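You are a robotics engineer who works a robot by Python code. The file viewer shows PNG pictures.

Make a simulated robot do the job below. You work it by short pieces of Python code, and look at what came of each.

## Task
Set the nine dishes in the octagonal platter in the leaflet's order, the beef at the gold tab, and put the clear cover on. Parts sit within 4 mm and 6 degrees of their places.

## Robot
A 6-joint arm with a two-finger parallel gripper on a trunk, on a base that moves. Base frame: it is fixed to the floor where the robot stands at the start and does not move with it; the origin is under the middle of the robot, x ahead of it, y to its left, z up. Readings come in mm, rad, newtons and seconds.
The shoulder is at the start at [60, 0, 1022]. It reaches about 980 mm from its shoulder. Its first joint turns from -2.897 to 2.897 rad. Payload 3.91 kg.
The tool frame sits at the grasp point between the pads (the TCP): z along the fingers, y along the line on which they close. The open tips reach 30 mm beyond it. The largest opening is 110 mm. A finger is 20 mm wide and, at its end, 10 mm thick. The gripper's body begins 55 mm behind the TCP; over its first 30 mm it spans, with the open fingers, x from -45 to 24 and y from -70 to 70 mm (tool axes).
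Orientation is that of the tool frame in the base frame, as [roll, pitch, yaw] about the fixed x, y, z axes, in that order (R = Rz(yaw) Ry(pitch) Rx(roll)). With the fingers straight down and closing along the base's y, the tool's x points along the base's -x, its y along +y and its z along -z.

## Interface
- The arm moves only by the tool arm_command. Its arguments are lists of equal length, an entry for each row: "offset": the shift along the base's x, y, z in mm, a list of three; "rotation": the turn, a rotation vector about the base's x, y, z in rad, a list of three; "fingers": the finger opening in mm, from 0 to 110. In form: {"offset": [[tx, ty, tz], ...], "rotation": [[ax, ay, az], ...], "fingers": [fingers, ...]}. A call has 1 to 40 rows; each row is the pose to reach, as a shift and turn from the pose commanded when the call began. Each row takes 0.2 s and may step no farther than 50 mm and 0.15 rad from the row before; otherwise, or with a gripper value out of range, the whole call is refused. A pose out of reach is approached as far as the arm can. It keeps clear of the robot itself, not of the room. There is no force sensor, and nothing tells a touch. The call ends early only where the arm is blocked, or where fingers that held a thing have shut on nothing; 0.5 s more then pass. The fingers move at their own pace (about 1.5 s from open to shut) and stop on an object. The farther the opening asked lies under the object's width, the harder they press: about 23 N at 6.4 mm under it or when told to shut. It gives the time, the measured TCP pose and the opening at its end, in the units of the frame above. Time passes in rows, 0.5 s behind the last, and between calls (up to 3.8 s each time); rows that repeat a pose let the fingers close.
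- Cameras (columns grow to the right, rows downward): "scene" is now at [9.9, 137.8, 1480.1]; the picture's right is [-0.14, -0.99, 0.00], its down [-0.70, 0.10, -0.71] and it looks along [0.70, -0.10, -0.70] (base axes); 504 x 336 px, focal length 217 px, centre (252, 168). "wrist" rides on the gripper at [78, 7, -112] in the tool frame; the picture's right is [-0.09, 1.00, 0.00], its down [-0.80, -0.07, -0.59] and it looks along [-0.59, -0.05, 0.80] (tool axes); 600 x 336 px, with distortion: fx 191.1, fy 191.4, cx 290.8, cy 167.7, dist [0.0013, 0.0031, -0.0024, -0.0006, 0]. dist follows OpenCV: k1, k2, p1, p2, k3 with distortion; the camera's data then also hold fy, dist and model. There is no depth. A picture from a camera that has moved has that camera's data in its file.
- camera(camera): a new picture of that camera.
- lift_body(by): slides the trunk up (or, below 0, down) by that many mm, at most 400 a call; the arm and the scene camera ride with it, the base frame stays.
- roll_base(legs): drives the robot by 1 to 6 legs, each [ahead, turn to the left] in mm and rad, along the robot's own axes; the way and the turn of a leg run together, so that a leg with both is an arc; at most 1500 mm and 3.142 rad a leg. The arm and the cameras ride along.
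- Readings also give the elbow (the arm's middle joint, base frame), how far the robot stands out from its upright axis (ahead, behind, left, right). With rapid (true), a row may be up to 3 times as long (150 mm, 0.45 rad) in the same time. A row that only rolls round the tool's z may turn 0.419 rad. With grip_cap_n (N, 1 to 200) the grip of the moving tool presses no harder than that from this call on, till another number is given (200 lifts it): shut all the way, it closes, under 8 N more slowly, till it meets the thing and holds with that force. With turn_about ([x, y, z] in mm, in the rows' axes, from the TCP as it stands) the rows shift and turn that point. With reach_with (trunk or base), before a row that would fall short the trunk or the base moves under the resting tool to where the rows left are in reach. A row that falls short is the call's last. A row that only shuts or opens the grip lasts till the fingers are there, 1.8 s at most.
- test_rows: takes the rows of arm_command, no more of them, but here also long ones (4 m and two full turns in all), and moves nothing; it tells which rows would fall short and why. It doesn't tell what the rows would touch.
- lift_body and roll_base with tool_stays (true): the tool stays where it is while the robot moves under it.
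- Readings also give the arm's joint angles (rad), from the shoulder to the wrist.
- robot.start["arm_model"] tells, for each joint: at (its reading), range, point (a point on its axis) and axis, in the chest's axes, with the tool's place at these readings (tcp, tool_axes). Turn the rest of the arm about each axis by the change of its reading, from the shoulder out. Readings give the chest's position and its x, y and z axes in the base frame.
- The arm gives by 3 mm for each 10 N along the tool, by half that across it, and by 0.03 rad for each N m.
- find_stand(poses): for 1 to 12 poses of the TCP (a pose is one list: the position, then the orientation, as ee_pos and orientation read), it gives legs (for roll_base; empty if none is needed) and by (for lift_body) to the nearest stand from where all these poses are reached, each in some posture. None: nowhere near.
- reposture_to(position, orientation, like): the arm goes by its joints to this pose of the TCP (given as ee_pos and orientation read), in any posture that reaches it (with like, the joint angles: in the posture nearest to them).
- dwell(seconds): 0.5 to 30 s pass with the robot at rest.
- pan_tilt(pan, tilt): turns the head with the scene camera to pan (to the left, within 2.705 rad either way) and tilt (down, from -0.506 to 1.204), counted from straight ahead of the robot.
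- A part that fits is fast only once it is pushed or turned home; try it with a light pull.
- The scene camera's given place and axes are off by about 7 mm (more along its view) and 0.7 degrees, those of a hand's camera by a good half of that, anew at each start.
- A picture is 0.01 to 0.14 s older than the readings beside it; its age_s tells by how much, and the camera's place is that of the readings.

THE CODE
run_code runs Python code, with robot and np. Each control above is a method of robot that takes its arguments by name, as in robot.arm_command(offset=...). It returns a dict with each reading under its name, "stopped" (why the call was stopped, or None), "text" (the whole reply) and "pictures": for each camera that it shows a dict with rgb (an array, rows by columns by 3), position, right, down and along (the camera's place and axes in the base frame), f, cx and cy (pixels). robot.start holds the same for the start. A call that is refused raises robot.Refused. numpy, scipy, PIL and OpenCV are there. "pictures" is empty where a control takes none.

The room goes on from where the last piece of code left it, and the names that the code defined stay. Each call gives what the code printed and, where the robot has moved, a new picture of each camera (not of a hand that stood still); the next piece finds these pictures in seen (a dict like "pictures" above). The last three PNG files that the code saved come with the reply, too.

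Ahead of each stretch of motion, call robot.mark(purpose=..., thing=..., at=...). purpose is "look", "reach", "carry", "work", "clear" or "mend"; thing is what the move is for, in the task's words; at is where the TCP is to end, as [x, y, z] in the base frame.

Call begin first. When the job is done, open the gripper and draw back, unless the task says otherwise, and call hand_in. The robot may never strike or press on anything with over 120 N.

Request:
begin()

```text
The code runs in /workdir/runs/start0.
time_s: 0.0
ee_pos: [296.6, -310.2, 1067.8]
orientation: [3.141, 0.0, 3.142]
finger_gap: 110.1
joint angles: [0.92, 0.028, 0.0, 2.051, 0.0, 1.063, -0.92]
elbow: [89.5, -41.3, 1420.5]
trunk travel left (down, up): [-447.0, 163.0]
robot x, y, heading: [-1.3, 3.5, 0.001]
stands out: [352.0, 260.0, 263.0, 381.0]
chest position: [-0.1, -0.7, 1021.1]
chest axes: [[1.0, 0.0001, 0.0], [-0.0001, 1.0, 0.0], [0.0, 0.0, 1.0]]
head pan, tilt: [-0.14, 0.782]
at 0 s; pictures: scene, wrist
```

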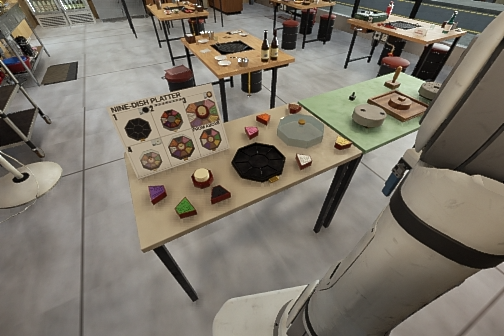

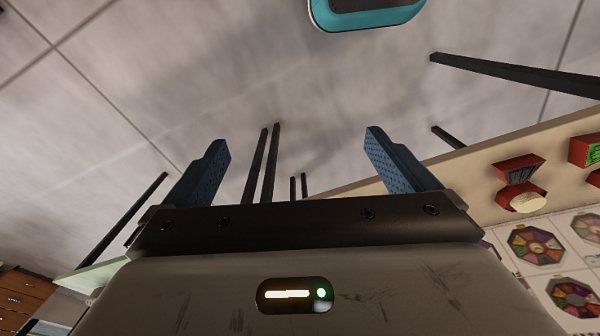

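```python
from PIL import Image
import cv2
print(robot.start.keys())
print(robot.start['arm_model'])
p=robot.start['pictures']
for k,v in p.items():
    print(k,{a:b for a,b in v.items() if a!='rgb'})
def crop(img,x0,y0,x1,y1,s,name):
    im=Image.fromarray(img[y0:y1,x0:x1]).resize(((x1-x0)*s,(y1-y0)*s),Image.BICUBIC); im.save(name)
crop(p['scene']['rgb'],100,70,380,260,5,'a.png')
crop(p['wrist']['rgb'],450,110,600,336,5,'b.png')
```

```text
dict_keys(['stopped', 'text', 'time_s', 'ee_pos', 'orientation', 'finger_gap', 'joint angles', 'elbow', 'trunk travel left (down, up)', 'robot x, y, heading', 'stands out', 'chest position', 'chest axes', 'head pan, tilt', 'pictures', 'arm_model'])
{'at': [0.91996, 0.0274, 0.0, 2.05163, 0.0, 1.06256, -0.91996], 'range': [[-2.86234, 2.86234], [-1.46608, 2.05949], [0.0, 0.0], [0.03491, 2.56563], [-2.86234, 2.86234], [-2.00713, 2.00713], [-3.00197, 3.00197]], 'point': [[60.0, 0.0, -159.8], [60.0, 0.0, 0.2], [62.0, -2.6, 120.1], [89.5, -38.8, 399.0], [163.3, -135.7, 374.4], [296.5, -310.6, 252.0], [296.5, -310.6, 182.0]], 'axis': [[0.0, 0.0, -1.0], [0.7956, 0.6058, 0.0], [0.0, 0.0, 0.0], [0.7956, 0.6058, 0.0], [0.5292, -0.6951, -0.4865], [0.7956, 0.6058, -0.0001], [0.0, -0.0001, -1.0]], 'slides': [False, False, False, False, False, False, False], 'tcp': [296.5, -310.6, 47.0], 'tool_axes': [[-1.0, 0.0, 0.0], [0.0, 1.0, -0.0001], [0.0, -0.0001, -1.0]]}
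scene {'position': array([   9.9,  137.8, 1480.1]), 'right': array([-0.1393, -0.9902,  0.    ]), 'down': array([-0.698 ,  0.0982, -0.7094]), 'along': array([ 0.7024, -0.0988, -0.7048]), 'f': 217.4, 'cx': 252.0, 'cy': 168.0, 'age_s': 0.028}
wrist {'position': array([ 217.6, -302.9, 1180.6]), 'right': array([ 0.0877,  0.9961, -0.0018]), 'down': array([ 0.8009, -0.0694,  0.5948]), 'along': array([ 0.5923, -0.0536, -0.8039]), 'f': 191.1, 'cx': 290.8, 'cy': 167.7, 'fy': 191.4, 'dist': array([ 0.0013,  0.0031, -0.0024, -0.0006,  0.    ]), 'model': 'radial', 'age_s': 0.036}
at 0 s; pictures: a.png, b.png
```

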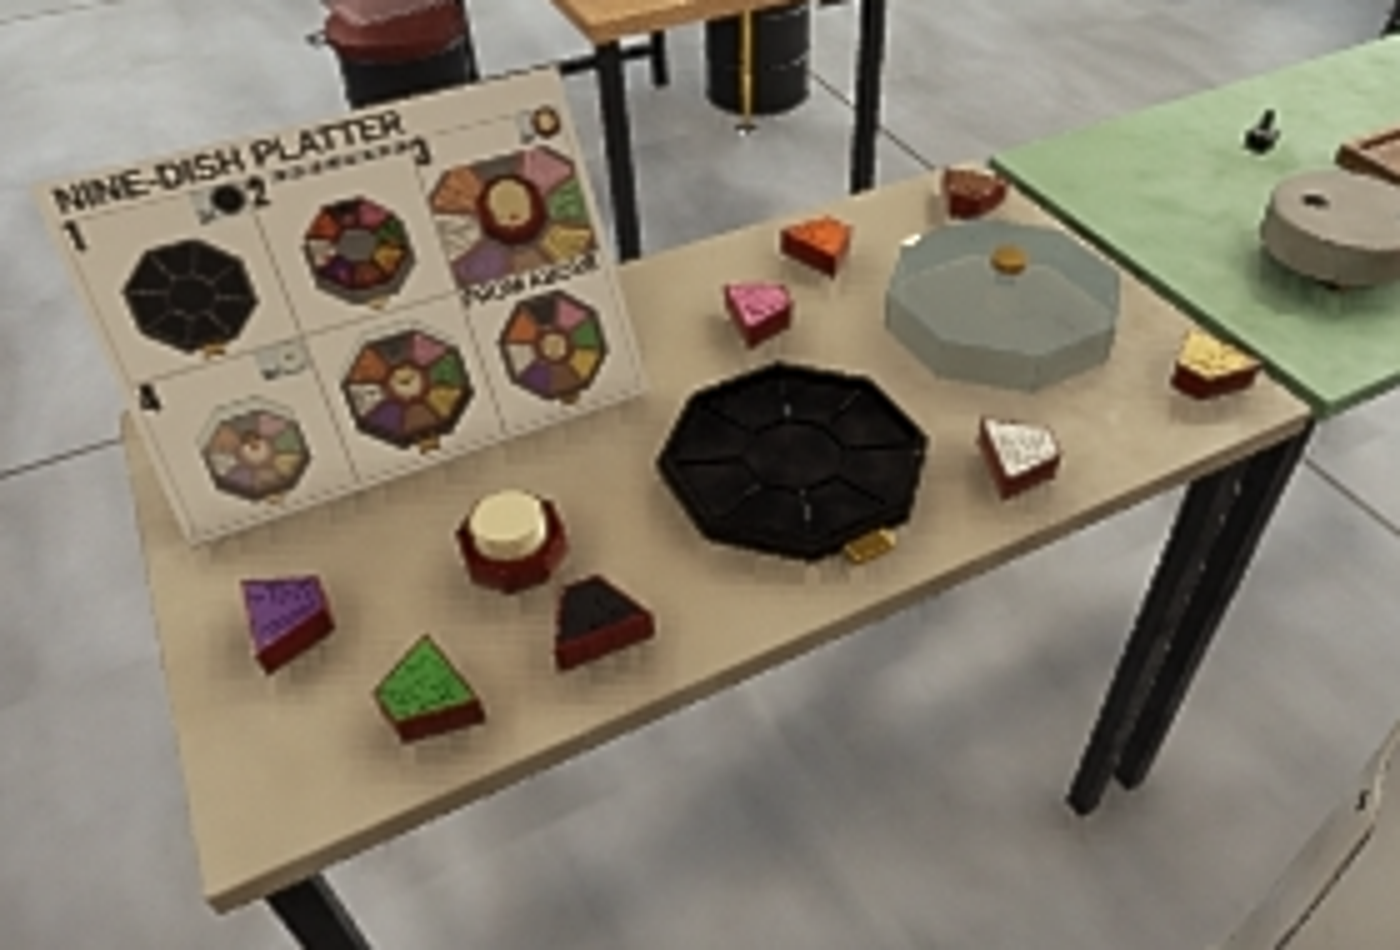

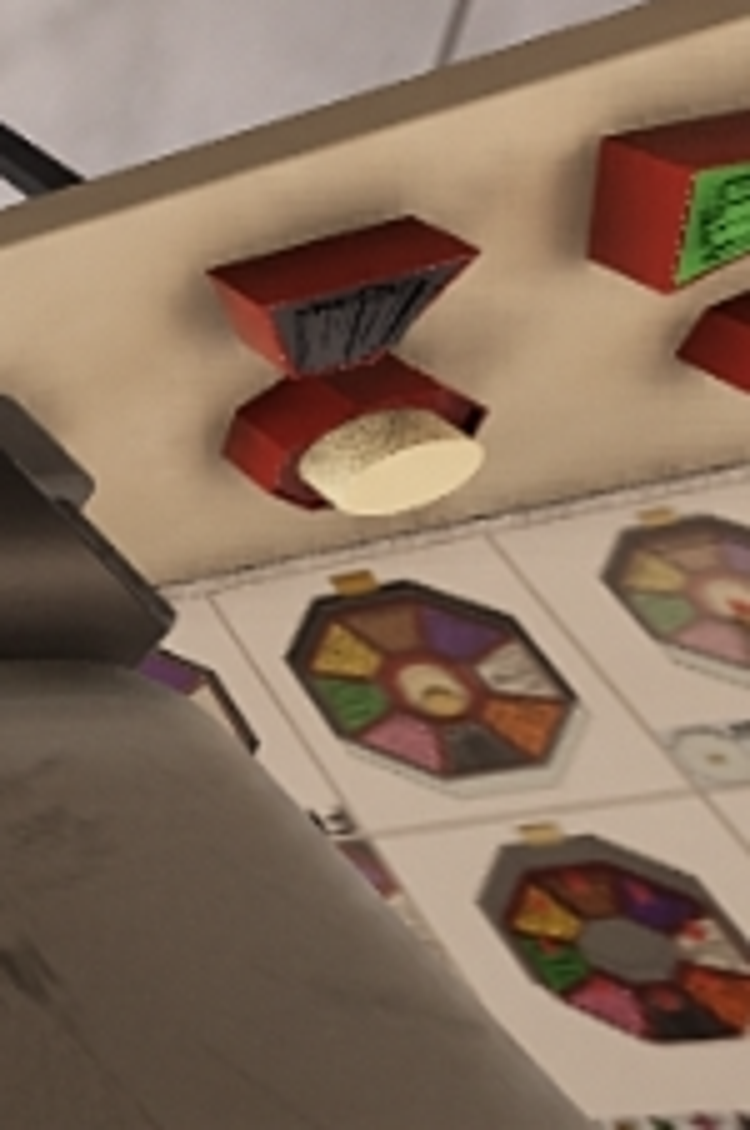

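```python
from scipy.spatial.transform import Rotation as Rot
from scipy.optimize import least_squares
np.set_printoptions(precision=2,suppress=True,linewidth=160)
def camR(c): 
    R=np.array([c['right'],c['down'],c['along']],float)
    U,_,Vt=np.linalg.svd(R); return U@Vt
def Kd(c):
    return np.array([[c['f'],0,c['cx']],[0,c.get('fy',c['f']),c['cy']],[0,0,1.]]), np.array(c.get('dist',np.zeros(5)),float)
def ray(c,u,v):
    K,d=Kd(c)
    n=cv2.undistortPoints(np.array([[[u,v]]],float),K,d)[0,0]
    r=camR(c).T@np.array([n[0],n[1],1.]); return r/np.linalg.norm(r)
def onz(c,u,v,z):
    r=ray(c,u,v); o=np.array(c['position'],float); return o+r*(z-o[2])/r[2]
def proj(c,P):
    P=np.atleast_2d(np.array(P,float)); q=(P-c['position'])@camR(c).T
    x=q[:,0]/q[:,2]; y=q[:,1]/q[:,2]; K,d=Kd(c)
    r2=x*x+y*y; k=1+d[0]*r2+d[1]*r2*r2
    xd=x*k+2*d[2]*x*y+d[3]*(r2+2*x*x); yd=y*k+d[2]*(r2+2*y*y)+2*d[3]*x*y
    return np.c_[K[0,0]*xd+K[0,2],K[1,1]*yd+K[1,2]]
def tri(obs):
    A=np.zeros((3,3));b=np.zeros(3)
    for c,u,v in obs:
        r=ray(c,u,v); M=np.eye(3)-np.outer(r,r); A+=M; b+=M@c['position']
    P=np.linalg.solve(A,b)
    return P,[np.round(proj(c,P)[0]-[u,v],2) for c,u,v in obs]
S0=p['scene'];W0=p['wrist']
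def s(u,v): return (S0,100+u/5-.5,70+v/5-.5)
def w(u,v): return (W0,450+u/5-.5,110+v/5-.5)
for a,b in [((560,670),(410,215)),((655,635),(208,272)),((556,645),(480,250)),((652,612),(265,305)),((600,575),(297,375)),((567,585),(385,350)),((485,722),(602,137)),((480,700),(692,172)),((427,633),(668,292)),((508,517),(410,478)),((428,445),(352,582))]:
    print(a,tri([s(*a),w(*b)]))
```

```text
(560, 670) (array([502.79, 220.17, 812.15]), [array([0.13, 1.56]), array([0.18, 2.54])])
(655, 635) (array([527.32, 147.93, 811.29]), [array([0.09, 1.3 ]), array([0.14, 2.08])])
(556, 645) (array([502.41, 219.19, 842.04]), [array([0.12, 1.75]), array([0.24, 2.95])])
(652, 612) (array([525.83, 148.3 , 840.18]), [array([0.09, 1.48]), array([0.19, 2.46])])
(600, 575) (array([569.43, 185.7 , 840.35]), [array([0.02, 1.11]), array([0.14, 1.81])])
(567, 585) (array([554.74, 210.32, 845.89]), [array([0.06, 1.78]), array([0.29, 2.93])])
(485, 722) (array([467.89, 274.17, 810.47]), [array([0.1 , 1.12]), array([0.07, 1.86])])
(480, 700) (array([466.7 , 272.28, 840.97]), [array([0.06, 0.87]), array([0.07, 1.5 ])])
(427, 633) (array([531.6 , 313.67, 840.29]), [array([0.03, 0.97]), array([0.14, 1.62])])
(508, 517) (array([627.18, 254.68, 856.95]), [array([-0.02,  0.82]), array([0.14, 1.35])])
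(428, 445) (array([758.62, 333.43, 825.71]), [array([-0.04,  0.7 ]), array([0.12, 1.09])])
at 0 s; pictures: none, as the robot has not moved
```

```python
def ortho(c,z,x0,x1,y0,y1,res=1.0,grid=50,name=None,interp=cv2.INTER_CUBIC):
    # picture up = +x, picture left = +y
    xs=np.arange(x1,x0,-res); ys=np.arange(y1,y0,-res)
    X,Y=np.meshgrid(xs,ys,indexing='ij')
    uv=proj(c,np.c_[X.ravel(),Y.ravel(),np.full(X.size,z)]).astype(np.float32)
    im=cv2.remap(c['rgb'],uv[:,0].reshape(X.shape),uv[:,1].reshape(X.shape),interp)
    im=np.ascontiguousarray(im)
    if grid:
        ov=im.copy()
        for x in np.arange(np.ceil(x0/grid)*grid,x1,grid):
            r=int(round((x1-x)/res)); cv2.line(ov,(0,r),(im.shape[1],r),(0,255,255),1); cv2.putText(im,str(int(x)),(2,r-2),0,0.4,(0,0,255),1);cv2.putText(ov,str(int(x)),(2,r-2),0,0.4,(0,0,255),1)
        for y in np.arange(np.ceil(y0/grid)*grid,y1,grid):
            r=int(round((y1-y)/res)); cv2.line(ov,(r,0),(r,im.shape[0]),(0,255,255),1); cv2.putText(im,str(int(y)),(r+2,12),0,0.4,(0,0,255),1);cv2.putText(ov,str(int(y)),(r+2,12),0,0.4,(0,0,255),1)
        im=cv2.addWeighted(im,.7,ov,.3,0)
    if name: Image.fromarray(im).save(name)
    return im
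ortho(S0,840,330,1050,-520,520,0.8,name='a.png');
for u,v in [(208,905),(1312,410),(990,165),(120,412)]:
    print(onz(*s(u,v),810))
for u,v in [(1085,815),(1130,790)]:
    print(onz(*s(u,v),0))
print(onz(S0,195,300,0))
```

```text
[359.83 442.98 810.  ]
[ 714.99 -486.85  810.  ]
[1215.48 -320.17  810.  ]
[869.2 630.1 810. ]
[ 744.11 -449.96    0.  ]
[ 774.36 -531.84    0.  ]
[420.71 425.13   0.  ]
at 0 s; pictures: a.png
```

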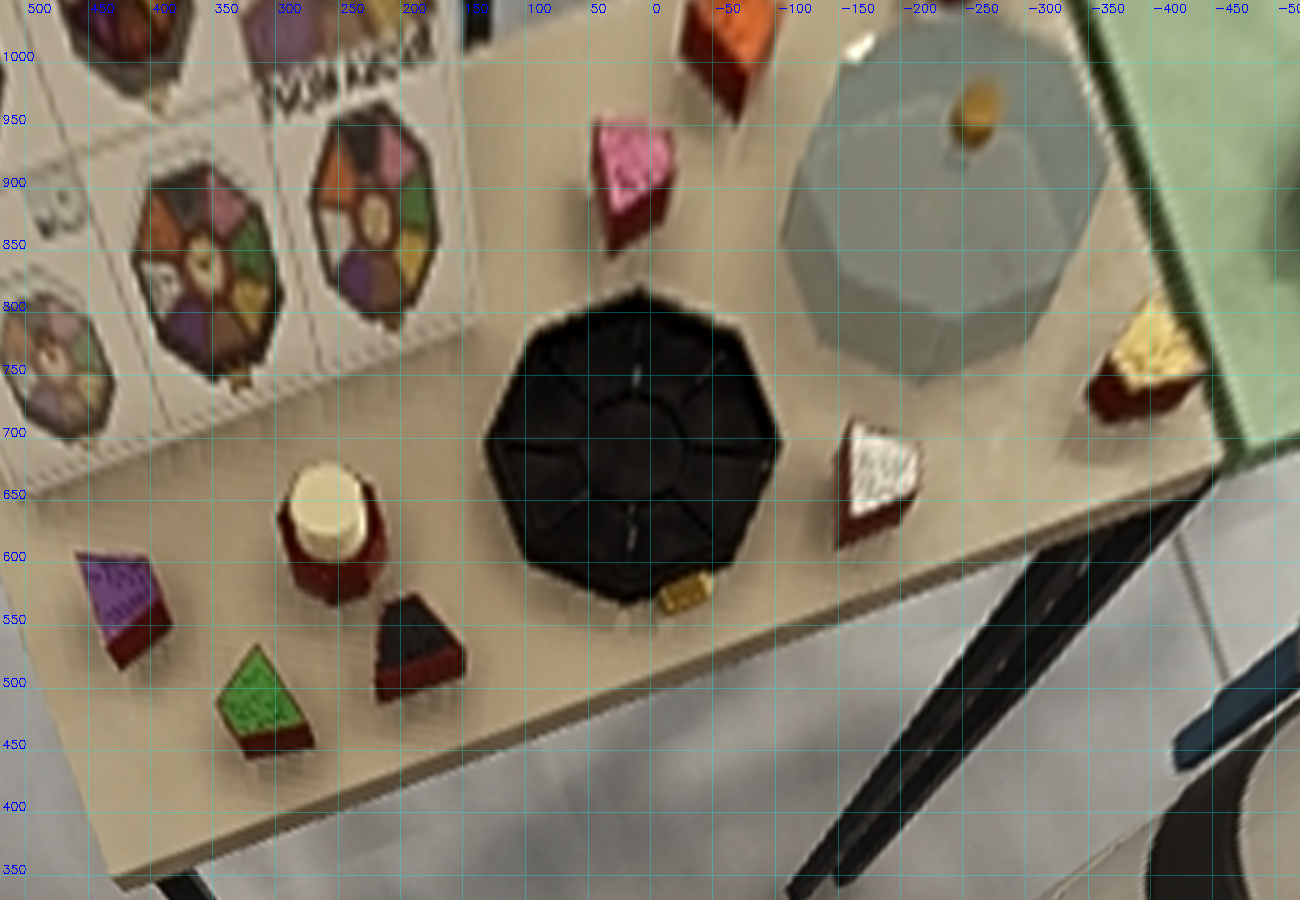

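```python
for z in (860,760,300):
    print(z,[onz(S0,u,v,z) for u,v in [(213,330),(222,307),(240,296),(308,285)]])
for z in (0,200,300):
    print(z,[onz(W0,u,v,z) for u,v in [(308,0),(325,33),(405,24),(427,0)]])
print('beef',onz(*s(975,185),840))
def P(x,y,z,yaw=np.pi): return [x,y,z,np.pi,0,yaw]
poses=[P(1110,-275,835),P(1110,-275,930),P(575,425,835),P(575,425,930),P(765,-405,835),P(1030,-65,835),P(700,12,835),P(620,-15,835),P(495,312,835)]
print(robot.find_stand(poses=poses))
crop(S0['rgb'],105,80,235,185,10,'a.png')
crop(W0['rgb'],470,200,600,336,8,'b.png')
```

```text
860 [array([114.13, 214.22, 860.  ]), array([157.33, 191.66, 860.  ]), array([175.18, 145.35, 860.  ]), array([175.93, -34.  , 860.  ])]
760 [array([130.94, 226.54, 760.  ]), array([181.1 , 200.35, 760.  ]), array([201.83, 146.56, 760.  ]), array([202.7, -61.7, 760. ])]
300 [array([208.27, 283.23, 300.  ]), array([290.47, 240.3 , 300.  ]), array([324.44, 152.16, 300.  ]), array([ 325.86, -189.15,  300.  ])]
0 [array([ 132.42, -216.91,    0.  ]), array([ 264. , -135.8,    0. ]), array([263.8 , 255.51,   0.  ]), array([183.35, 332.61,  -0.  ])]
200 [array([ 146.85, -231.48,  200.  ]), array([ 256.14, -164.11,  200.  ]), array([255.97, 160.91, 200.  ]), array([189.15, 224.95, 200.  ])]
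300 [array([ 154.06, -238.76,  300.  ]), array([ 252.21, -178.26,  300.  ]), array([252.06, 113.61, 300.  ]), array([192.05, 171.12, 300.  ])]
beef [1117.83 -268.7   840.  ]
{'stopped': None, 'text': 'legs: [[0.0, -0.278], [546.0, 0.0], [0.0, 0.278]]\nby: -300.0', 'legs': [[0.0, -0.278], [546.0, 0.0], [0.0, 0.278]], 'by': -300.0, 'pictures': {}}
at 0 s; pictures: scene, wrist, a.png, b.png
```

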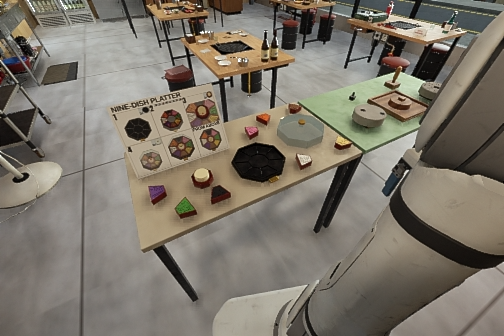

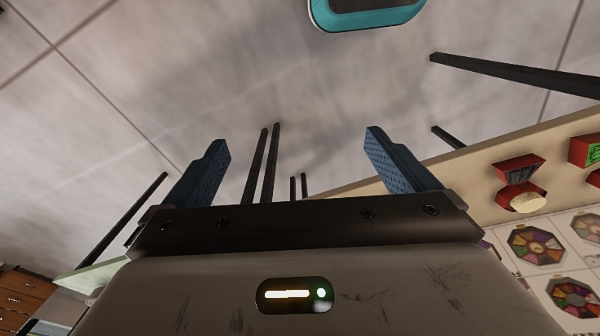

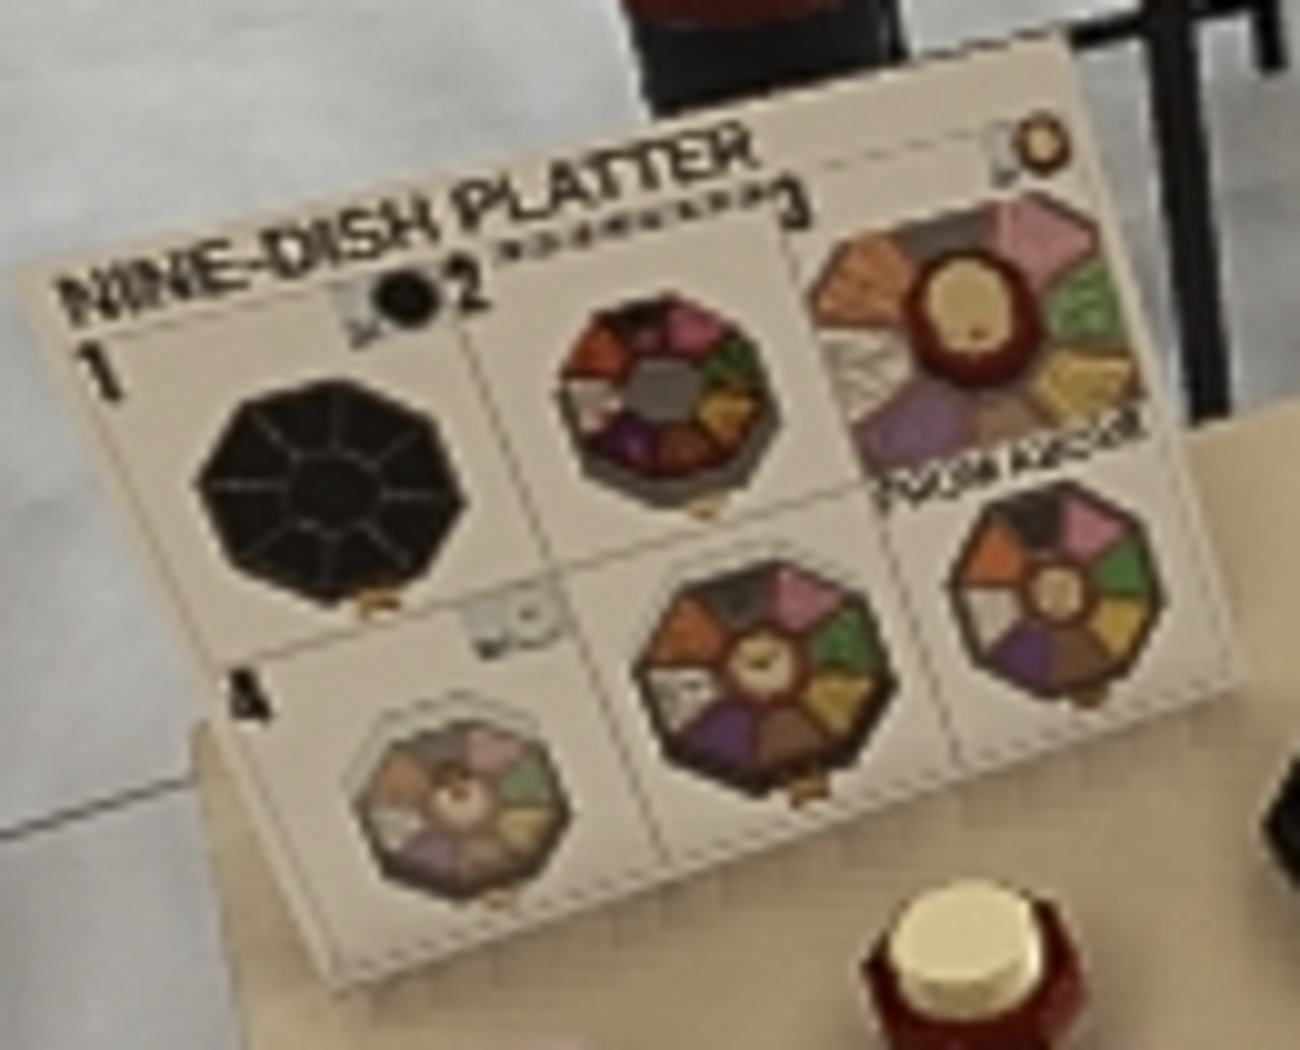

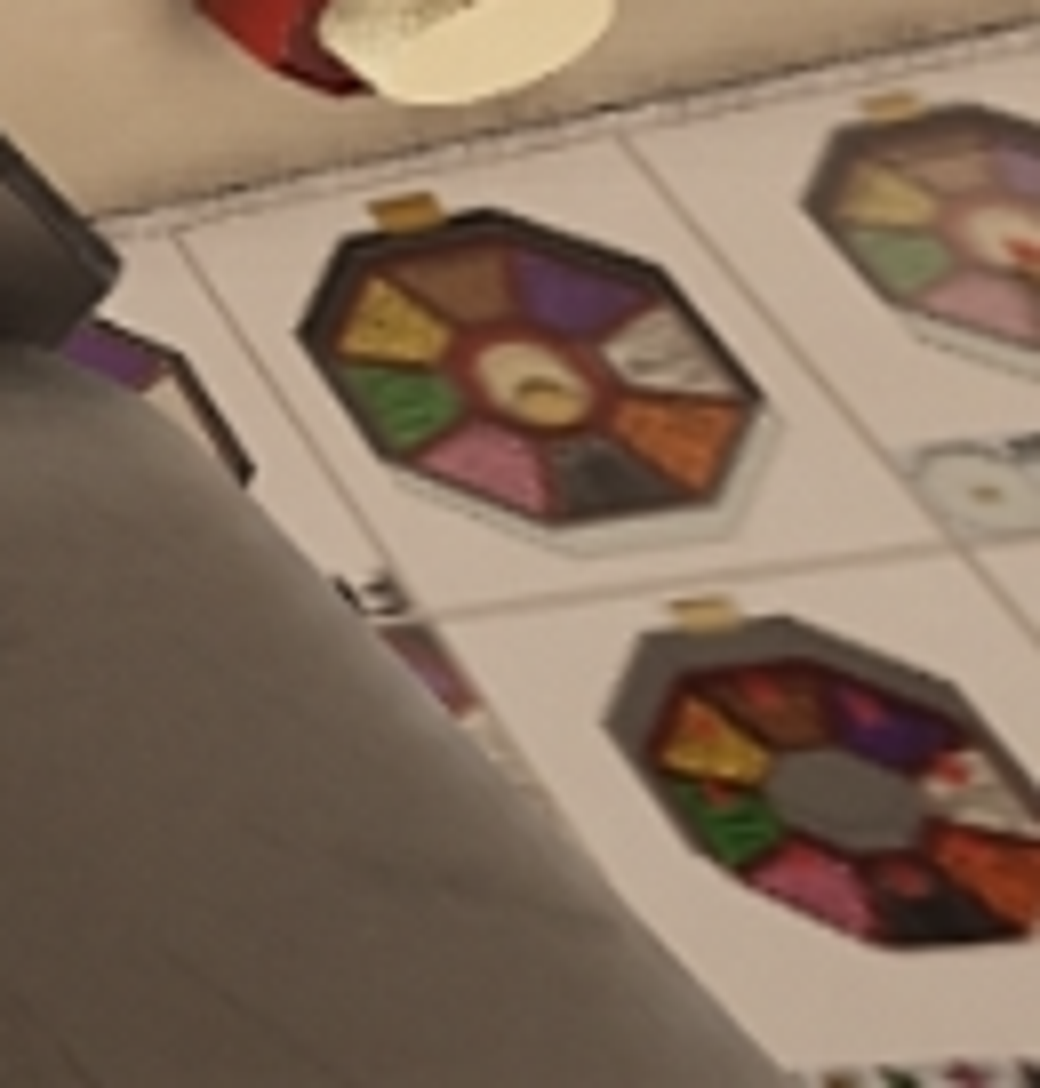

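```python
AM=robot.start['arm_model']
def fk(q):
    R=np.eye(3);t=np.zeros(3);pts=[]
    for i in range(7):
        a=np.array(AM['axis'][i],float);pp=np.array(AM['point'][i],float)
        pts.append(R@pp+t)
        if np.linalg.norm(a)<.5: continue
        Ri=Rot.from_rotvec(a/np.linalg.norm(a)*(q[i]-AM['at'][i])).as_matrix()
        t=t+R@(pp-Ri@pp);R=R@Ri
    return R@np.array(AM['tcp'])+t,R@np.array(AM['tool_axes']).T,pts
rng_=np.array(AM['range']);idx=[0,1,3,4,5,6]
def ik(Pc,Rc,q0=None):
    q0=np.array(AM['at'] if q0 is None else q0,float)
    def f(x):
        q=np.zeros(7);q[idx]=x;a,b,_=fk(q)
        return np.r_[a-Pc,300*Rot.from_matrix(b@Rc.T).as_rotvec()]
    r=least_squares(f,np.clip(q0[idx],rng_[idx,0]+1e-3,rng_[idx,1]-1e-3),bounds=(rng_[idx,0],rng_[idx,1]))
    q=np.zeros(7);q[idx]=r.x;return q,np.linalg.norm(r.fun)
R0=np.diag([-1.,1,-1])
for r_ in (250,300,400,600,680,720,740,760,780):
    print(r_,[ik(np.array([60+r_,0,z-1021]),R0) for z in (845,960)])
# what the robot itself says
e=np.array(robot.start['ee_pos'])
for r_ in (700,730,750,770):
  for z in (845,960):
    print(r_,z,robot.test_rows(offset=[list(np.array([60+r_,0,z])-e)],rotation=[[0,0,0]],fingers=[110])['text'][:200])
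```

```text
250 [(array([-0.  ,  0.28,  0.  ,  2.57,  0.  ,  0.36,  0.  ]), np.float64(33.936565955039484)), (array([ 0.  , -0.13,  0.  ,  2.57,  0.  ,  0.72, -0.  ]), np.float64(3.6282868240963784))]
300 [(array([-0.  ,  0.3 ,  0.  ,  2.54,  0.  ,  0.3 , -0.  ]), np.float64(2.6497986185046997e-13)), (array([-0.  , -0.02,  0.  ,  2.45,  0.  ,  0.71, -0.  ]), np.float64(7.103378649217616e-12))]
400 [(array([-0.  ,  0.44,  0.  ,  2.25,  0.  ,  0.45, -0.  ]), np.float64(2.6868573826618873e-11)), (array([-0.  ,  0.2 ,  0.  ,  2.18,  0.  ,  0.77, -0.  ]), np.float64(2.351749357796466e-13))]
600 [(array([-0.  ,  0.78,  0.  ,  1.56,  0.  ,  0.8 , -0.  ]), np.float64(2.0580870223884823e-13)), (array([-0.  ,  0.62,  0.  ,  1.49,  0.  ,  1.03, -0.  ]), np.float64(2.6809469911015683e-13))]
680 [(array([-0.  ,  0.96,  0.  ,  1.19,  0.  ,  0.99, -0.  ]), np.float64(3.528194348912453e-13)), (array([-0.  ,  0.83,  0.  ,  1.11,  0.  ,  1.2 , -0.  ]), np.float64(2.8361537367984974e-13))]
720 [(array([-0.  ,  1.08,  0.  ,  0.94,  0.  ,  1.12, -0.  ]), np.float64(2.9508663297682716e-13)), (array([-0.  ,  0.97,  0.  ,  0.84,  0.  ,  1.33, -0.  ]), np.float64(2.4871060058786854e-13))]
740 [(array([-0.  ,  1.16,  0.  ,  0.78,  0.  ,  1.2 , -0.  ]), np.float64(5.0290236691063024e-11)), (array([-0.  ,  1.07,  0.  ,  0.65,  0.  ,  1.42, -0.  ]), np.float64(2.850621179385533e-13))]
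760 [(array([-0.  ,  1.26,  0.  ,  0.57,  0.  ,  1.31, -0.  ]), np.float64(3.8757884215810413e-13)), (array([-0.  ,  1.27,  0.  ,  0.24,  0.  ,  1.63, -0.  ]), np.float64(3.130243190627417e-13))]
780 [(array([-0.  ,  1.44,  0.  ,  0.2 ,  0.  ,  1.5 , -0.  ]), np.float64(5.646505781031485)), (array([-0.  ,  1.29,  0.  ,  0.2 ,  0.  ,  1.62, -0.  ]), np.float64(16.131590182207866))]
700 845 every row is in reach
700 960 every row is in reach
730 845 every row is in reach
730 960 every row is in reach
750 845 every row is in reach
750 960 every row is in reach
770 845 every row is in reach
770 960 would fall short: row 1 (row 1: the arm is stretched; short by 11.0 mm and 0.0 rad; the last pose is in reach with the trunk moved by 100.0 mm; with reach_with the robot looks for a place from which t
at 0 s; pictures: scene, wrist
```

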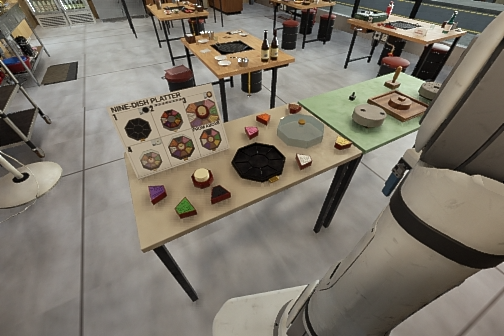

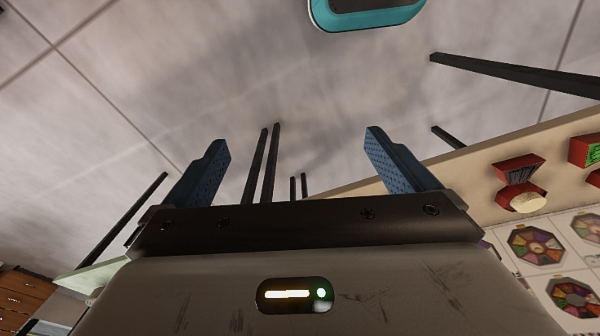

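```python
LOG=[]  # all pictures with the tool pose
def rec(tag,r,pics=None):
    pics=pics or r['pictures']
    d={'tag':tag,'p':np.array(r['ee_pos'],float),'R':Rot.from_euler('xyz',r['orientation']).as_matrix(),'gap':r['finger_gap'],'q':r['joint angles'],'chest':np.array(r['chest position']),'cax':np.array(r['chest axes'])}
    d.update(pics); LOG.append(d); return d
rec('start',robot.start)
n_=np.array([.934,.357]);t_=np.array([-.357,.934])
tgt=198*n_-385*t_; a=np.arctan2(tgt[1],tgt[0]); print(tgt,a)
robot.mark(purpose='reach',thing='beef dish',at=[710,-473,1068])
r=robot.roll_base(legs=[[0,float(a)],[float(np.linalg.norm(tgt)),0],[0,float(0.365-a)]])
print(r['text']); print(r['pictures'].keys())
```

```text
[ 322.38 -288.9 ] -0.7306940199086982
time_s: 8.3
ee_pos: [711.1, -453.3, 1068.0]
orientation: [-3.141, 0.0, -2.742]
finger_gap: 110.1
joint angles: [0.92, 0.026, 0.0, 2.053, -0.002, 1.061, -0.92]
elbow: [415.1, -284.9, 1422.1]
trunk travel left (down, up): [-447.0, 163.0]
robot x, y, heading: [318.2, -281.5, 0.401]
stands out: [353.0, 260.0, 263.0, 381.0]
chest position: [317.3, -282.7, 1022.6]
chest axes: [[0.921, 0.3895, -0.0002], [-0.3895, 0.921, 0.0002], [0.0003, -0.0001, 1.0]]
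head pan, tilt: [-0.14, 0.782]
dict_keys([])
at 8 s; pictures: scene, wrist
```

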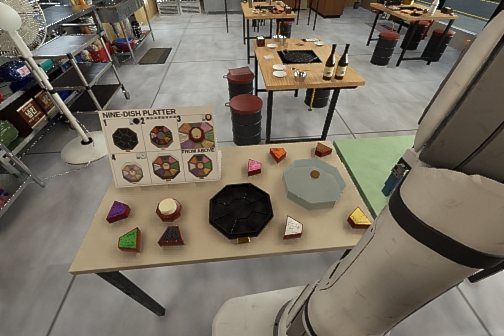

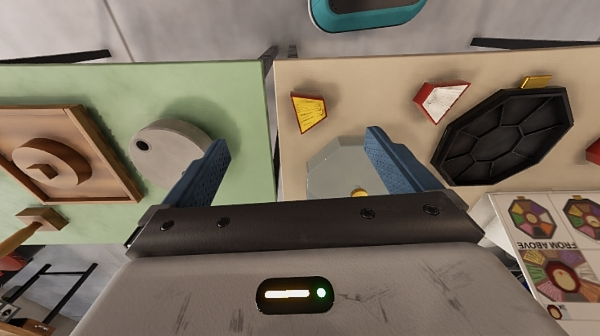

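```python
L1=rec('stand',r,dict(seen)); S1=L1['scene'];W1=L1['wrist']
for k in ('scene','wrist'): print({a:b for a,b in L1[k].items() if a!='rgb'})
crop(S1['rgb'],195,130,385,260,8,'a.png')
crop(S1['rgb'],65,100,235,280,7,'b.png')
crop(W1['rgb'],400,60,600,200,7,'c.png')
a1=robot.camera(camera='wrist'); print(a1['text']); print(np.abs(a1['pictures']['wrist']['rgb'].astype(float)-W1['rgb']).mean())
```

```text
{'position': array([ 272.6, -151.6, 1480.2]), 'right': array([ 0.26, -0.97, -0.  ]), 'down': array([-0.68, -0.18, -0.71]), 'along': array([ 0.69,  0.18, -0.7 ]), 'f': 217.4, 'cx': 252.0, 'cy': 168.0, 'age_s': 0.014}
{'position': array([ 635.6, -476.6, 1180.9]), 'right': array([-0.31,  0.95, -0.  ]), 'down': array([0.77, 0.25, 0.59]), 'along': array([ 0.57,  0.18, -0.8 ]), 'f': 191.1, 'cx': 290.8, 'cy': 167.7, 'fy': 191.4, 'dist': array([ 0.,  0., -0., -0.,  0.]), 'model': 'radial', 'age_s': 0.022}
taken
2.5103174603174603
at 8 s; pictures: a.png, b.png, c.png
```

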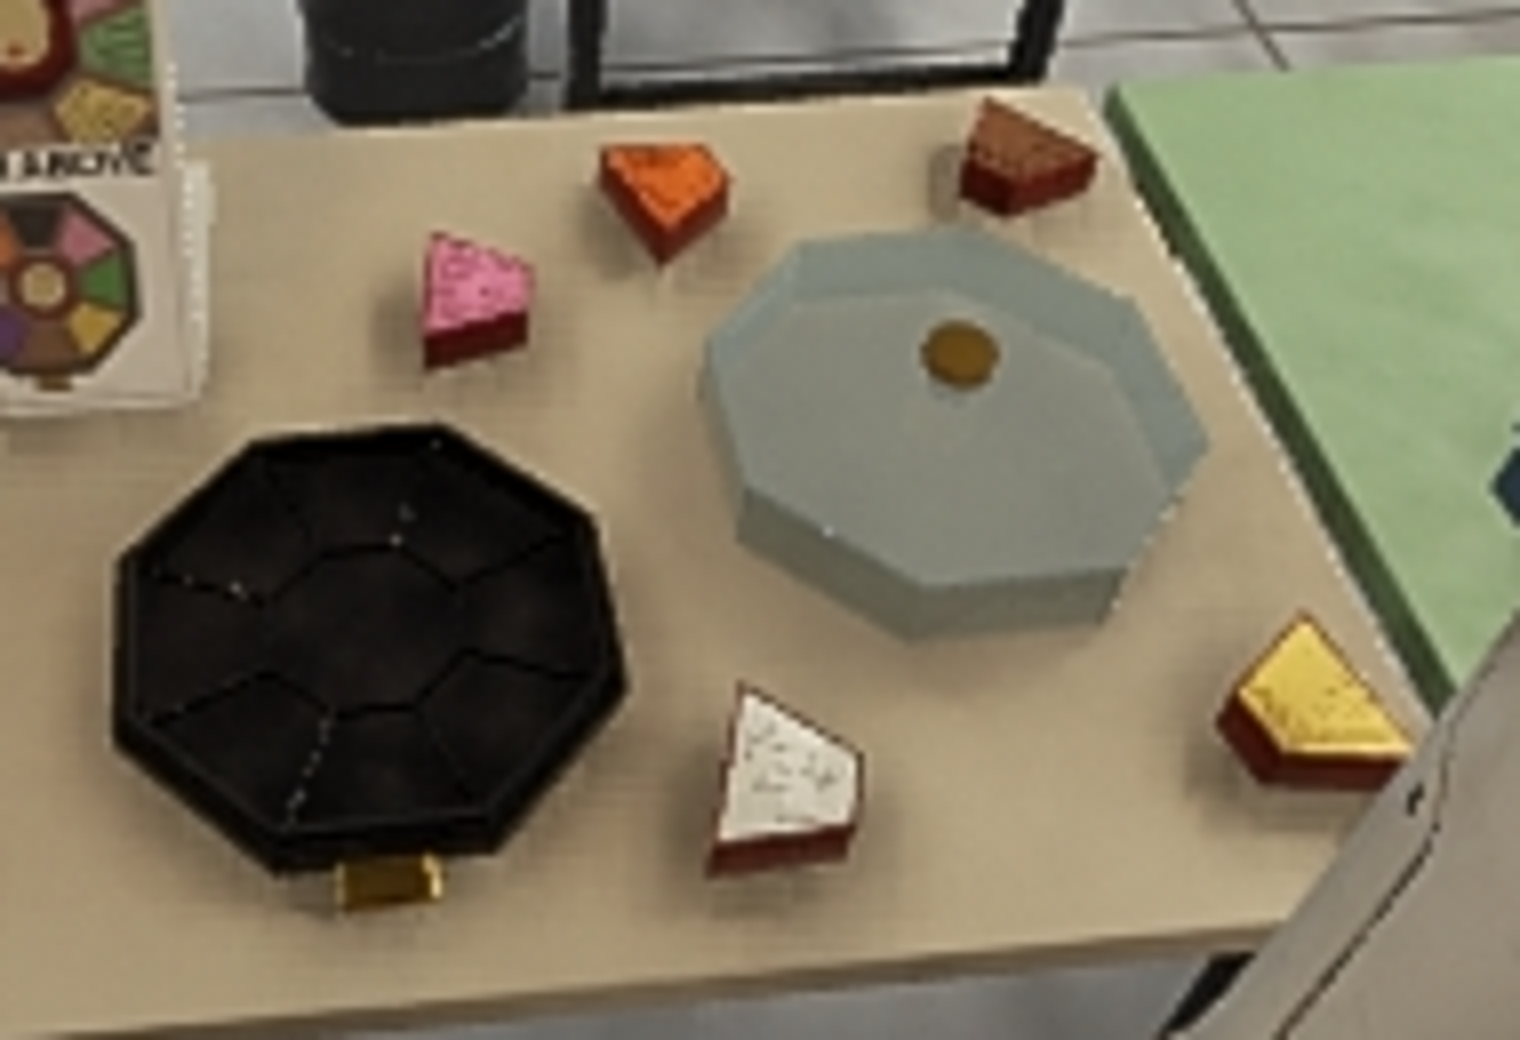

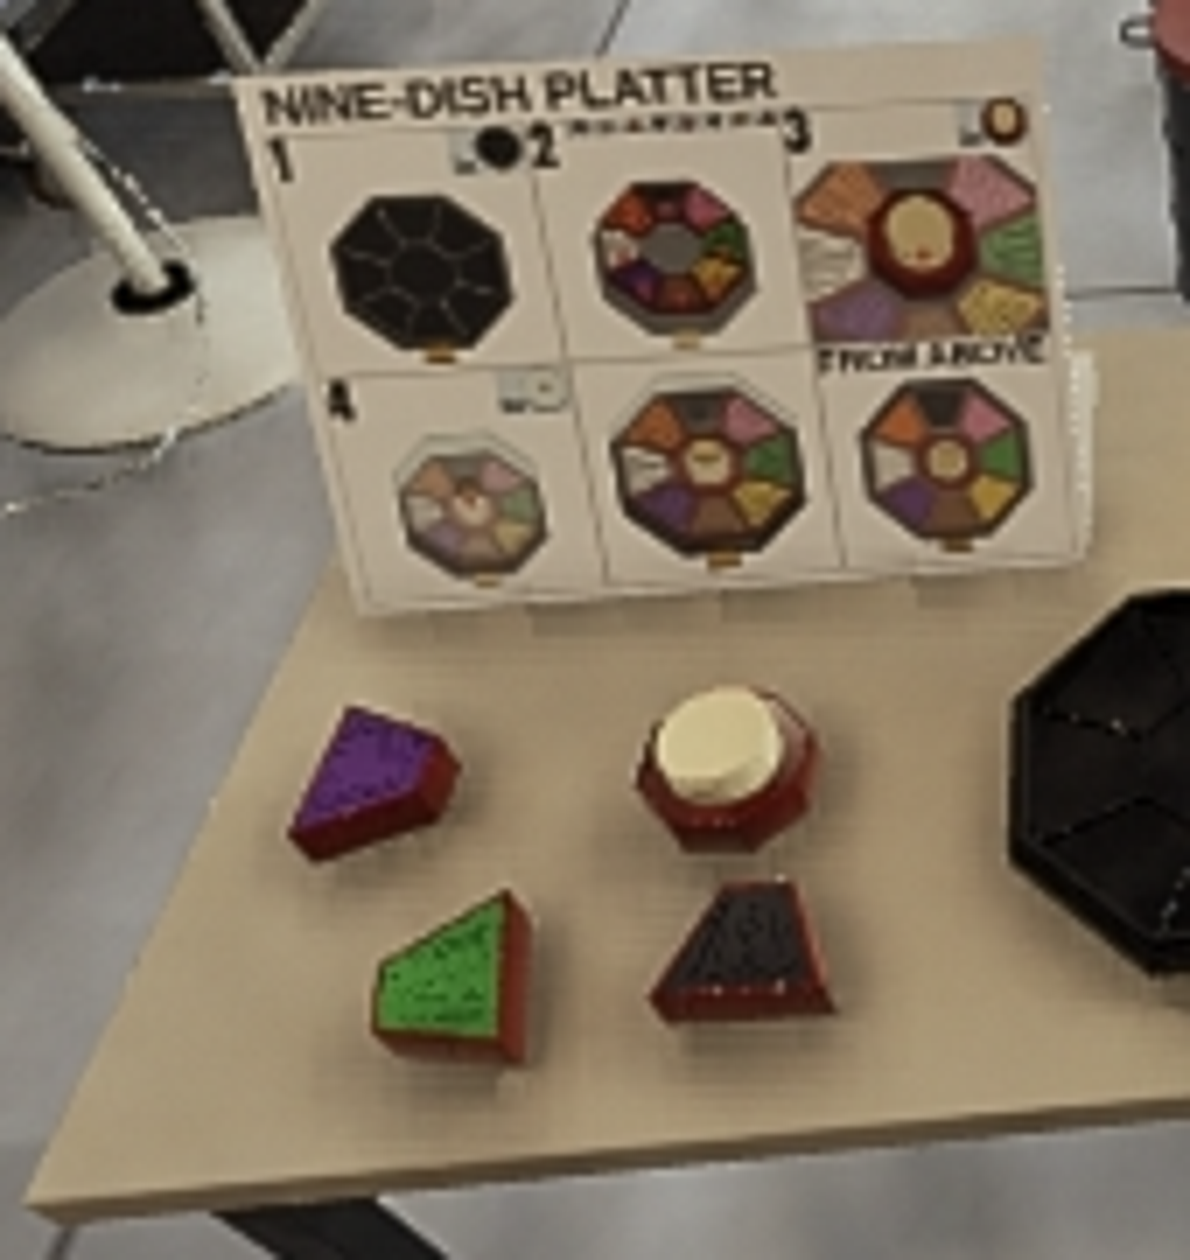

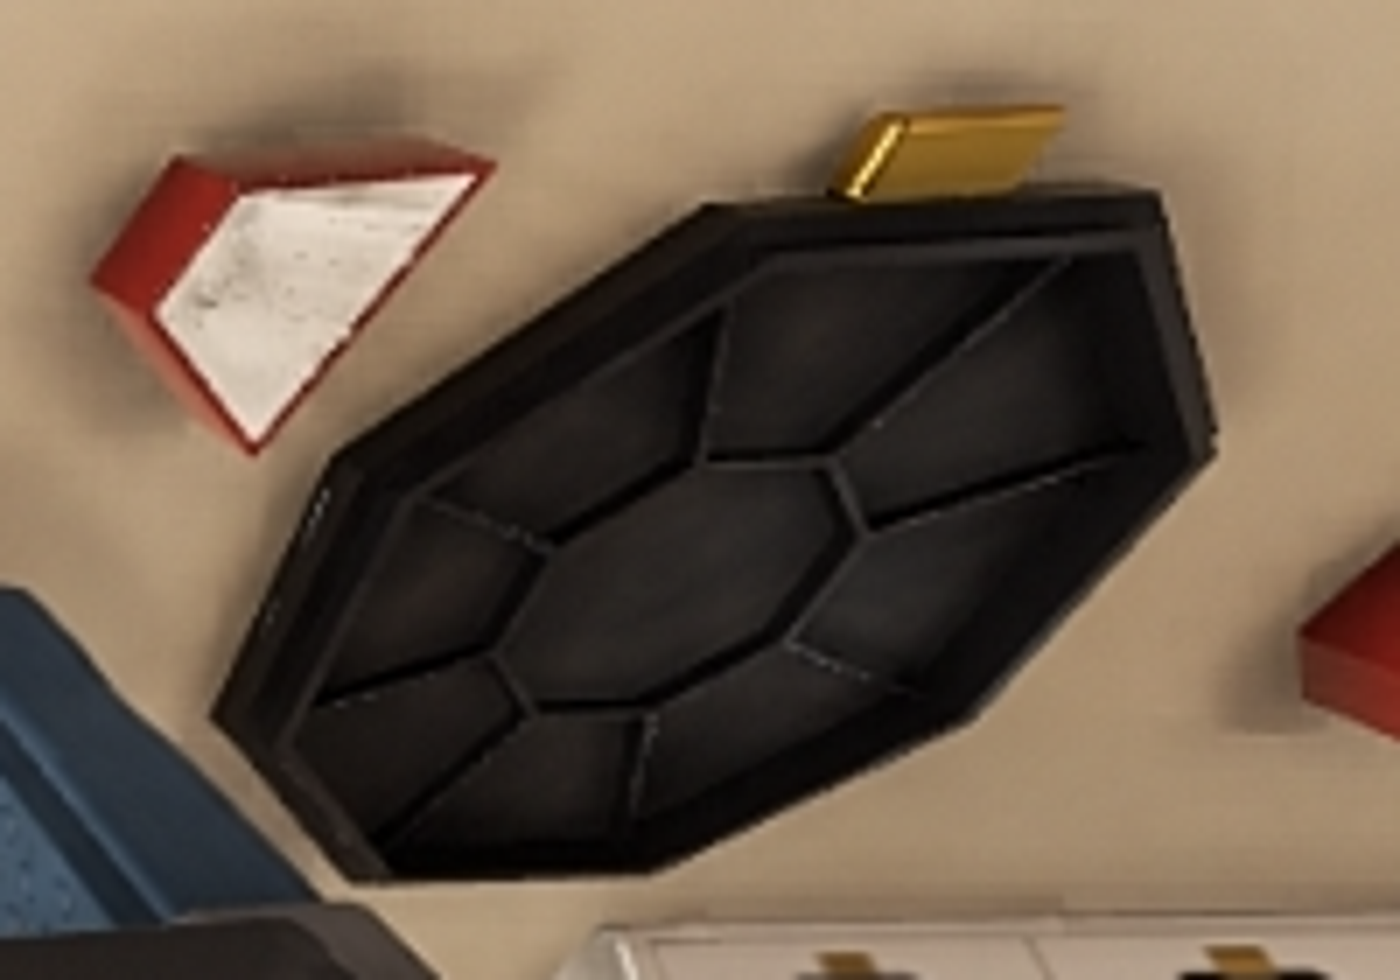

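```python
PR={};SG={};P0={}
def par(k,v,sg):
    PR[k]=np.array(v,float).ravel();P0[k]=PR[k].copy();SG[k]=np.broadcast_to(np.array(sg,float),PR[k].shape).copy()
par('m_scene',np.zeros(8),[5,5,8,.01,.01,.01,.4,.4]);par('m_wrist',np.zeros(8),[3,3,5,.006,.006,.006,.4,.4])
par('zt',[810],30)
par('dish',[30,76,55,30],10) # wi, wo, d, h
par('plat',[700,12,0.365+np.pi],[50,50,.3])
par('pshape',[113,15,109,105,30,40,10,5],10) # base apo, base h, rim out, rim in, rim h, ring apo, ring h, floor h
par('cover',[870,-225,0.365+np.pi],[50,50,.3]);par('cshape',[113,50,75,15],20)
par('centre',[625,255,0.365+np.pi],[50,50,.4]);par('ceshape',[38,30,28,50],10)
def cam(i,k,Q=None):
    Q=Q or PR; c=LOG[i][k]; m=Q['m_'+k]; R=camR(c); pos=np.array(c['position'],float)+R.T@m[:3]
    R=Rot.from_rotvec(m[3:6]).as_matrix().T@R
    nk=f'n_{k}{i}'
    if nk in Q:
        pos=pos+Q[nk][:3]; R=R@Rot.from_rotvec(Q[nk][3:]).as_matrix().T
    d=dict(c);d.update(position=pos,right=R[0],down=R[1],along=R[2],cx=c['cx']+m[6],cy=c['cy']+m[7]);return d
def rz(a): return np.array([[np.cos(a),-np.sin(a),0],[np.sin(a),np.cos(a),0],[0,0,1]])
def dishloc(Q):
    wi,wo,d,h=Q['dish'];b=np.array([[-d/2,-wi/2],[d/2,-wo/2],[d/2,wo/2],[-d/2,wi/2]])
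    return np.r_[np.c_[b,np.full(4,h)],np.c_[b,np.zeros(4)]]
def octa(pose,ap,z):
    an=pose[2]+(np.arange(8)+.5)*np.pi/4;r=ap/np.cos(np.pi/8)
    return np.c_[pose[0]+r*np.cos(an),pose[1]+r*np.sin(an),np.full(8,z)]
def verts(o,Q=None):
    Q=Q or PR;zt=Q['zt'][0]
    if o.startswith('plat'):
        s_=Q['pshape'];ps=Q[o]
        return np.r_[octa(ps,s_[2],zt+s_[4]),octa(ps,s_[3],zt+s_[4]),octa(ps,s_[0],zt),octa(ps,s_[0],zt+s_[1]),octa(ps,s_[5],zt+s_[6]),octa(ps,s_[3],zt+s_[6]),octa(ps,s_[3],zt+s_[7]),octa(ps,s_[2],zt+s_[1])]
    ps=Q[o]
    if len(ps)>3: zt=zt+ps[3]
    if o.startswith('cover'):
        s_=Q['cshape'];return np.r_[octa(ps,s_[0],zt+s_[1]),octa(ps,s_[0],zt),[[ps[0],ps[1],zt+s_[2]]]]
    if o.startswith('centre'):
        s_=Q['ceshape'];return np.r_[octa(ps,s_[0],zt+s_[1]),octa(ps,s_[0],zt),[[ps[0],ps[1],zt+s_[3]]]]
    return dishloc(Q)@rz(ps[2]).T+[ps[0],ps[1],zt]
PTS=[]
def clicks(i,k,org,sc,o,d,sg=.6):
    ids=list(d);uv=np.array([[org[0]+d[j][0]/sc-.5,org[1]+d[j][1]/sc-.5] for j in ids])
    if o not in PR:
        W=np.array([onz(cam(i,k),*uv[ids.index(j)],840) for j in range(4)]);a=W[1]+W[2]-W[0]-W[3]
        par(o,[*W.mean(0)[:2],np.arctan2(a[1],a[0])],[50,50,.5])
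    PTS.append((i,k,o,ids,uv,sg))
A=(1,'scene',(195,130),8);B=(1,'scene',(65,100),7);C=(1,'wrist',(400,60),7);D=(0,'scene',(100,70),5);E=(0,'wrist',(450,110),5)
clicks(*A,'beef',{0:(1003,183),1:(1098,152),2:(988,97),3:(962,158),4:(1003,215),7:(962,192),5:(1092,185)})
clicks(*A,'orange',{0:(708,143),1:(602,148),2:(662,232),3:(730,178),6:(660,265)})
clicks(*A,'pink',{0:(533,265),1:(432,230),2:(424,335),3:(530,308),6:(424,370),7:(527,343)})
clicks(*A,'white',{0:(862,757),1:(740,680),2:(715,843),3:(856,822),6:(707,877),7:(847,858)})
clicks(*A,'yellow',{0:(1280,755),1:(1415,757),2:(1305,610),3:(1235,690),4:(1258,785),7:(1216,720)})
clicks(*B,'purple',{0:(440,738),1:(350,705),2:(288,835),3:(415,792),4:(460,768),7:(435,820),6:(312,862)})
clicks(*B,'green',{0:(372,1033),1:(500,1038),2:(508,888),3:(378,965),5:(522,1065),6:(528,915)})
clicks(*B,'black',{0:(725,882),1:(650,997),2:(825,988),3:(792,880),5:(665,1024),6:(836,1013)})
clicks(*C,'white',{0:(152,315),1:(253,457),2:(497,163),3:(238,188),4:(90,282),7:(175,157),6:(425,137)})
clicks(*A,'plat',{0:(487,820),1:(622,675),2:(593,513),3:(440,422),4:(252,438),5:(122,558),6:(128,725),7:(282,835),16:(495,853),23:(275,875),22:(112,745),32:(418,706),33:(468,652),34:(458,586),35:(397,546),36:(322,552),37:(268,602),38:(272,672),39:(333,713)})
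clicks(*C,'plat',{0:(762,252),7:(1160,228),6:(1215,455),5:(975,718),4:(655,873),3:(355,882),2:(272,745),1:(400,490),8:(772,268),15:(1135,248),14:(1190,457),11:(385,870),10:(295,742),9:(420,497),16:(705,205),17:(333,455),18:(210,715),24:(745,218),31:(1160,192),25:(365,478),32:(703,465),39:(832,467),38:(868,533),37:(790,645),36:(650,712),35:(527,713),34:(490,655),33:(555,550)})
clicks(*A,'cover',{7:(925,587),0:(1125,568),1:(1210,440),2:(1130,300),3:(965,228),4:(800,243),5:(703,345),6:(745,487),15:(912,640),8:(1100,622),14:(738,540),16:(960,350)})
clicks(*D,'black',{0:(567,585),1:(556,645),2:(652,612),3:(600,575),5:(560,670),6:(655,635)})
clicks(*E,'black',{0:(385,350),1:(480,250),2:(265,305),3:(297,375),5:(410,215),6:(208,272)})
clicks(*E,'green',{5:(602,137),1:(692,172),2:(668,292),6:(590,258)})
clicks(*D,'green',{5:(485,722),1:(480,700),2:(427,633),3:(375,692)})
clicks(*D,'white',{1:(980,415),2:(1008,478),6:(1003,498),3:(1060,455)})
clicks(*D,'plat',{5:(658,460),4:(693,390),3:(782,360),2:(877,378),1:(928,440)})
clicks(*B,'centre',{16:(718,735),15:(682,851),8:(757,849),9:(808,805)})
EDG={}
def resid(Q):
    out=[];cc={};vv={}
    def gc(i,k):
        if (i,k) not in cc: cc[i,k]=cam(i,k,Q)
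        return cc[i,k]
    def gv(o):
        if o not in vv: vv[o]=verts(o,Q)
        return vv[o]
    for i,k,o,ids,uv,sg in PTS:
        out.append(((proj(gc(i,k),gv(o)[ids])-uv)/sg).ravel())
    return np.concatenate(out)
def solve(keys=None,rf=None):
    rf=rf or resid
    keys=keys or list(PR);sz=np.cumsum([0]+[len(PR[k]) for k in keys])
    x0=np.concatenate([P0[k] for k in keys]);sg=np.concatenate([SG[k] for k in keys])
    def un(x):
        Q=dict(PR);v=x0+x*sg
        for j,k in enumerate(keys):Q[k]=v[sz[j]:sz[j+1]]
        return Q
    def f(x):
        r_=rf(un(x)); r_=np.sign(r_)*np.sqrt(4*np.log1p(r_*r_/4))
        return np.r_[r_,x]
    r_=least_squares(f,(np.concatenate([PR[k] for k in keys])-x0)/sg,max_nfev=25,x_scale='jac',ftol=1e-5)
    PR.update(un(r_.x));cov=np.linalg.inv(r_.jac.T@r_.jac);sd=np.sqrt(np.diag(cov))*sg
    print('rms',np.sqrt(np.mean(r_.fun**2)),len(r_.fun))
    return {k:sd[sz[j]:sz[j+1]] for j,k in enumerate(keys)}
np.set_printoptions(precision=3,suppress=True,linewidth=170)
sd=solve()
for k in PR: print(k,PR[k],'+-',sd[k])
```

```text
rms 0.6586108135206898 366
m_scene [ 0.7   -2.74  -0.913 -0.013  0.007  0.013 -0.032 -0.069] +- [3.517 3.517 4.474 0.004 0.004 0.003 0.389 0.393]
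m_wrist [-0.769  0.806  4.228 -0.001 -0.006  0.001  0.064 -0.116] +- [2.726 2.685 3.996 0.003 0.003 0.004 0.39  0.391]
zt [804.256] +- [4.117]
dish [31.948 77.292 54.389 28.27 ] +- [0.657 0.641 0.558 0.553]
plat [702.886   2.833   3.498] +- [2.314 2.004 0.004]
pshape [113.388  13.71  107.384 102.305  20.641  44.211  10.825   5.   ] +- [ 0.614  0.981  0.54   0.609  0.679  0.418  0.755 10.   ]
cover [ 880.603 -242.599    3.507] +- [3.496 2.667 0.008]
cshape [111.553  42.152  71.269  15.   ] +- [ 1.073  2.457  3.755 20.   ]
centre [632.398 251.71    3.423] +- [2.851 2.711 0.044]
ceshape [41.271 30.    28.    41.085] +- [ 1.879 10.    10.     3.953]
beef [1095.209 -272.436   -0.538] +- [3.886 3.154 0.038]
orange [1023.643  -86.385    2.206] +- [3.342 2.644 0.035]
pink [911.869   0.59    1.758] +- [2.786 2.31  0.031]
white [ 661.677 -193.897    1.565] +- [2.556 2.314 0.01 ]
yellow [ 750.437 -403.862   -0.992] +- [3.397 3.248 0.025]
purple [580.904 419.427   1.847] +- [2.375 2.563 0.024]
green [489.175 313.791  -1.012] +- [2.311 2.158 0.01 ]
black [542.    188.679  -2.827] +- [2.286 1.998 0.012]
at 8 s; pictures: none, as the robot has not moved
```

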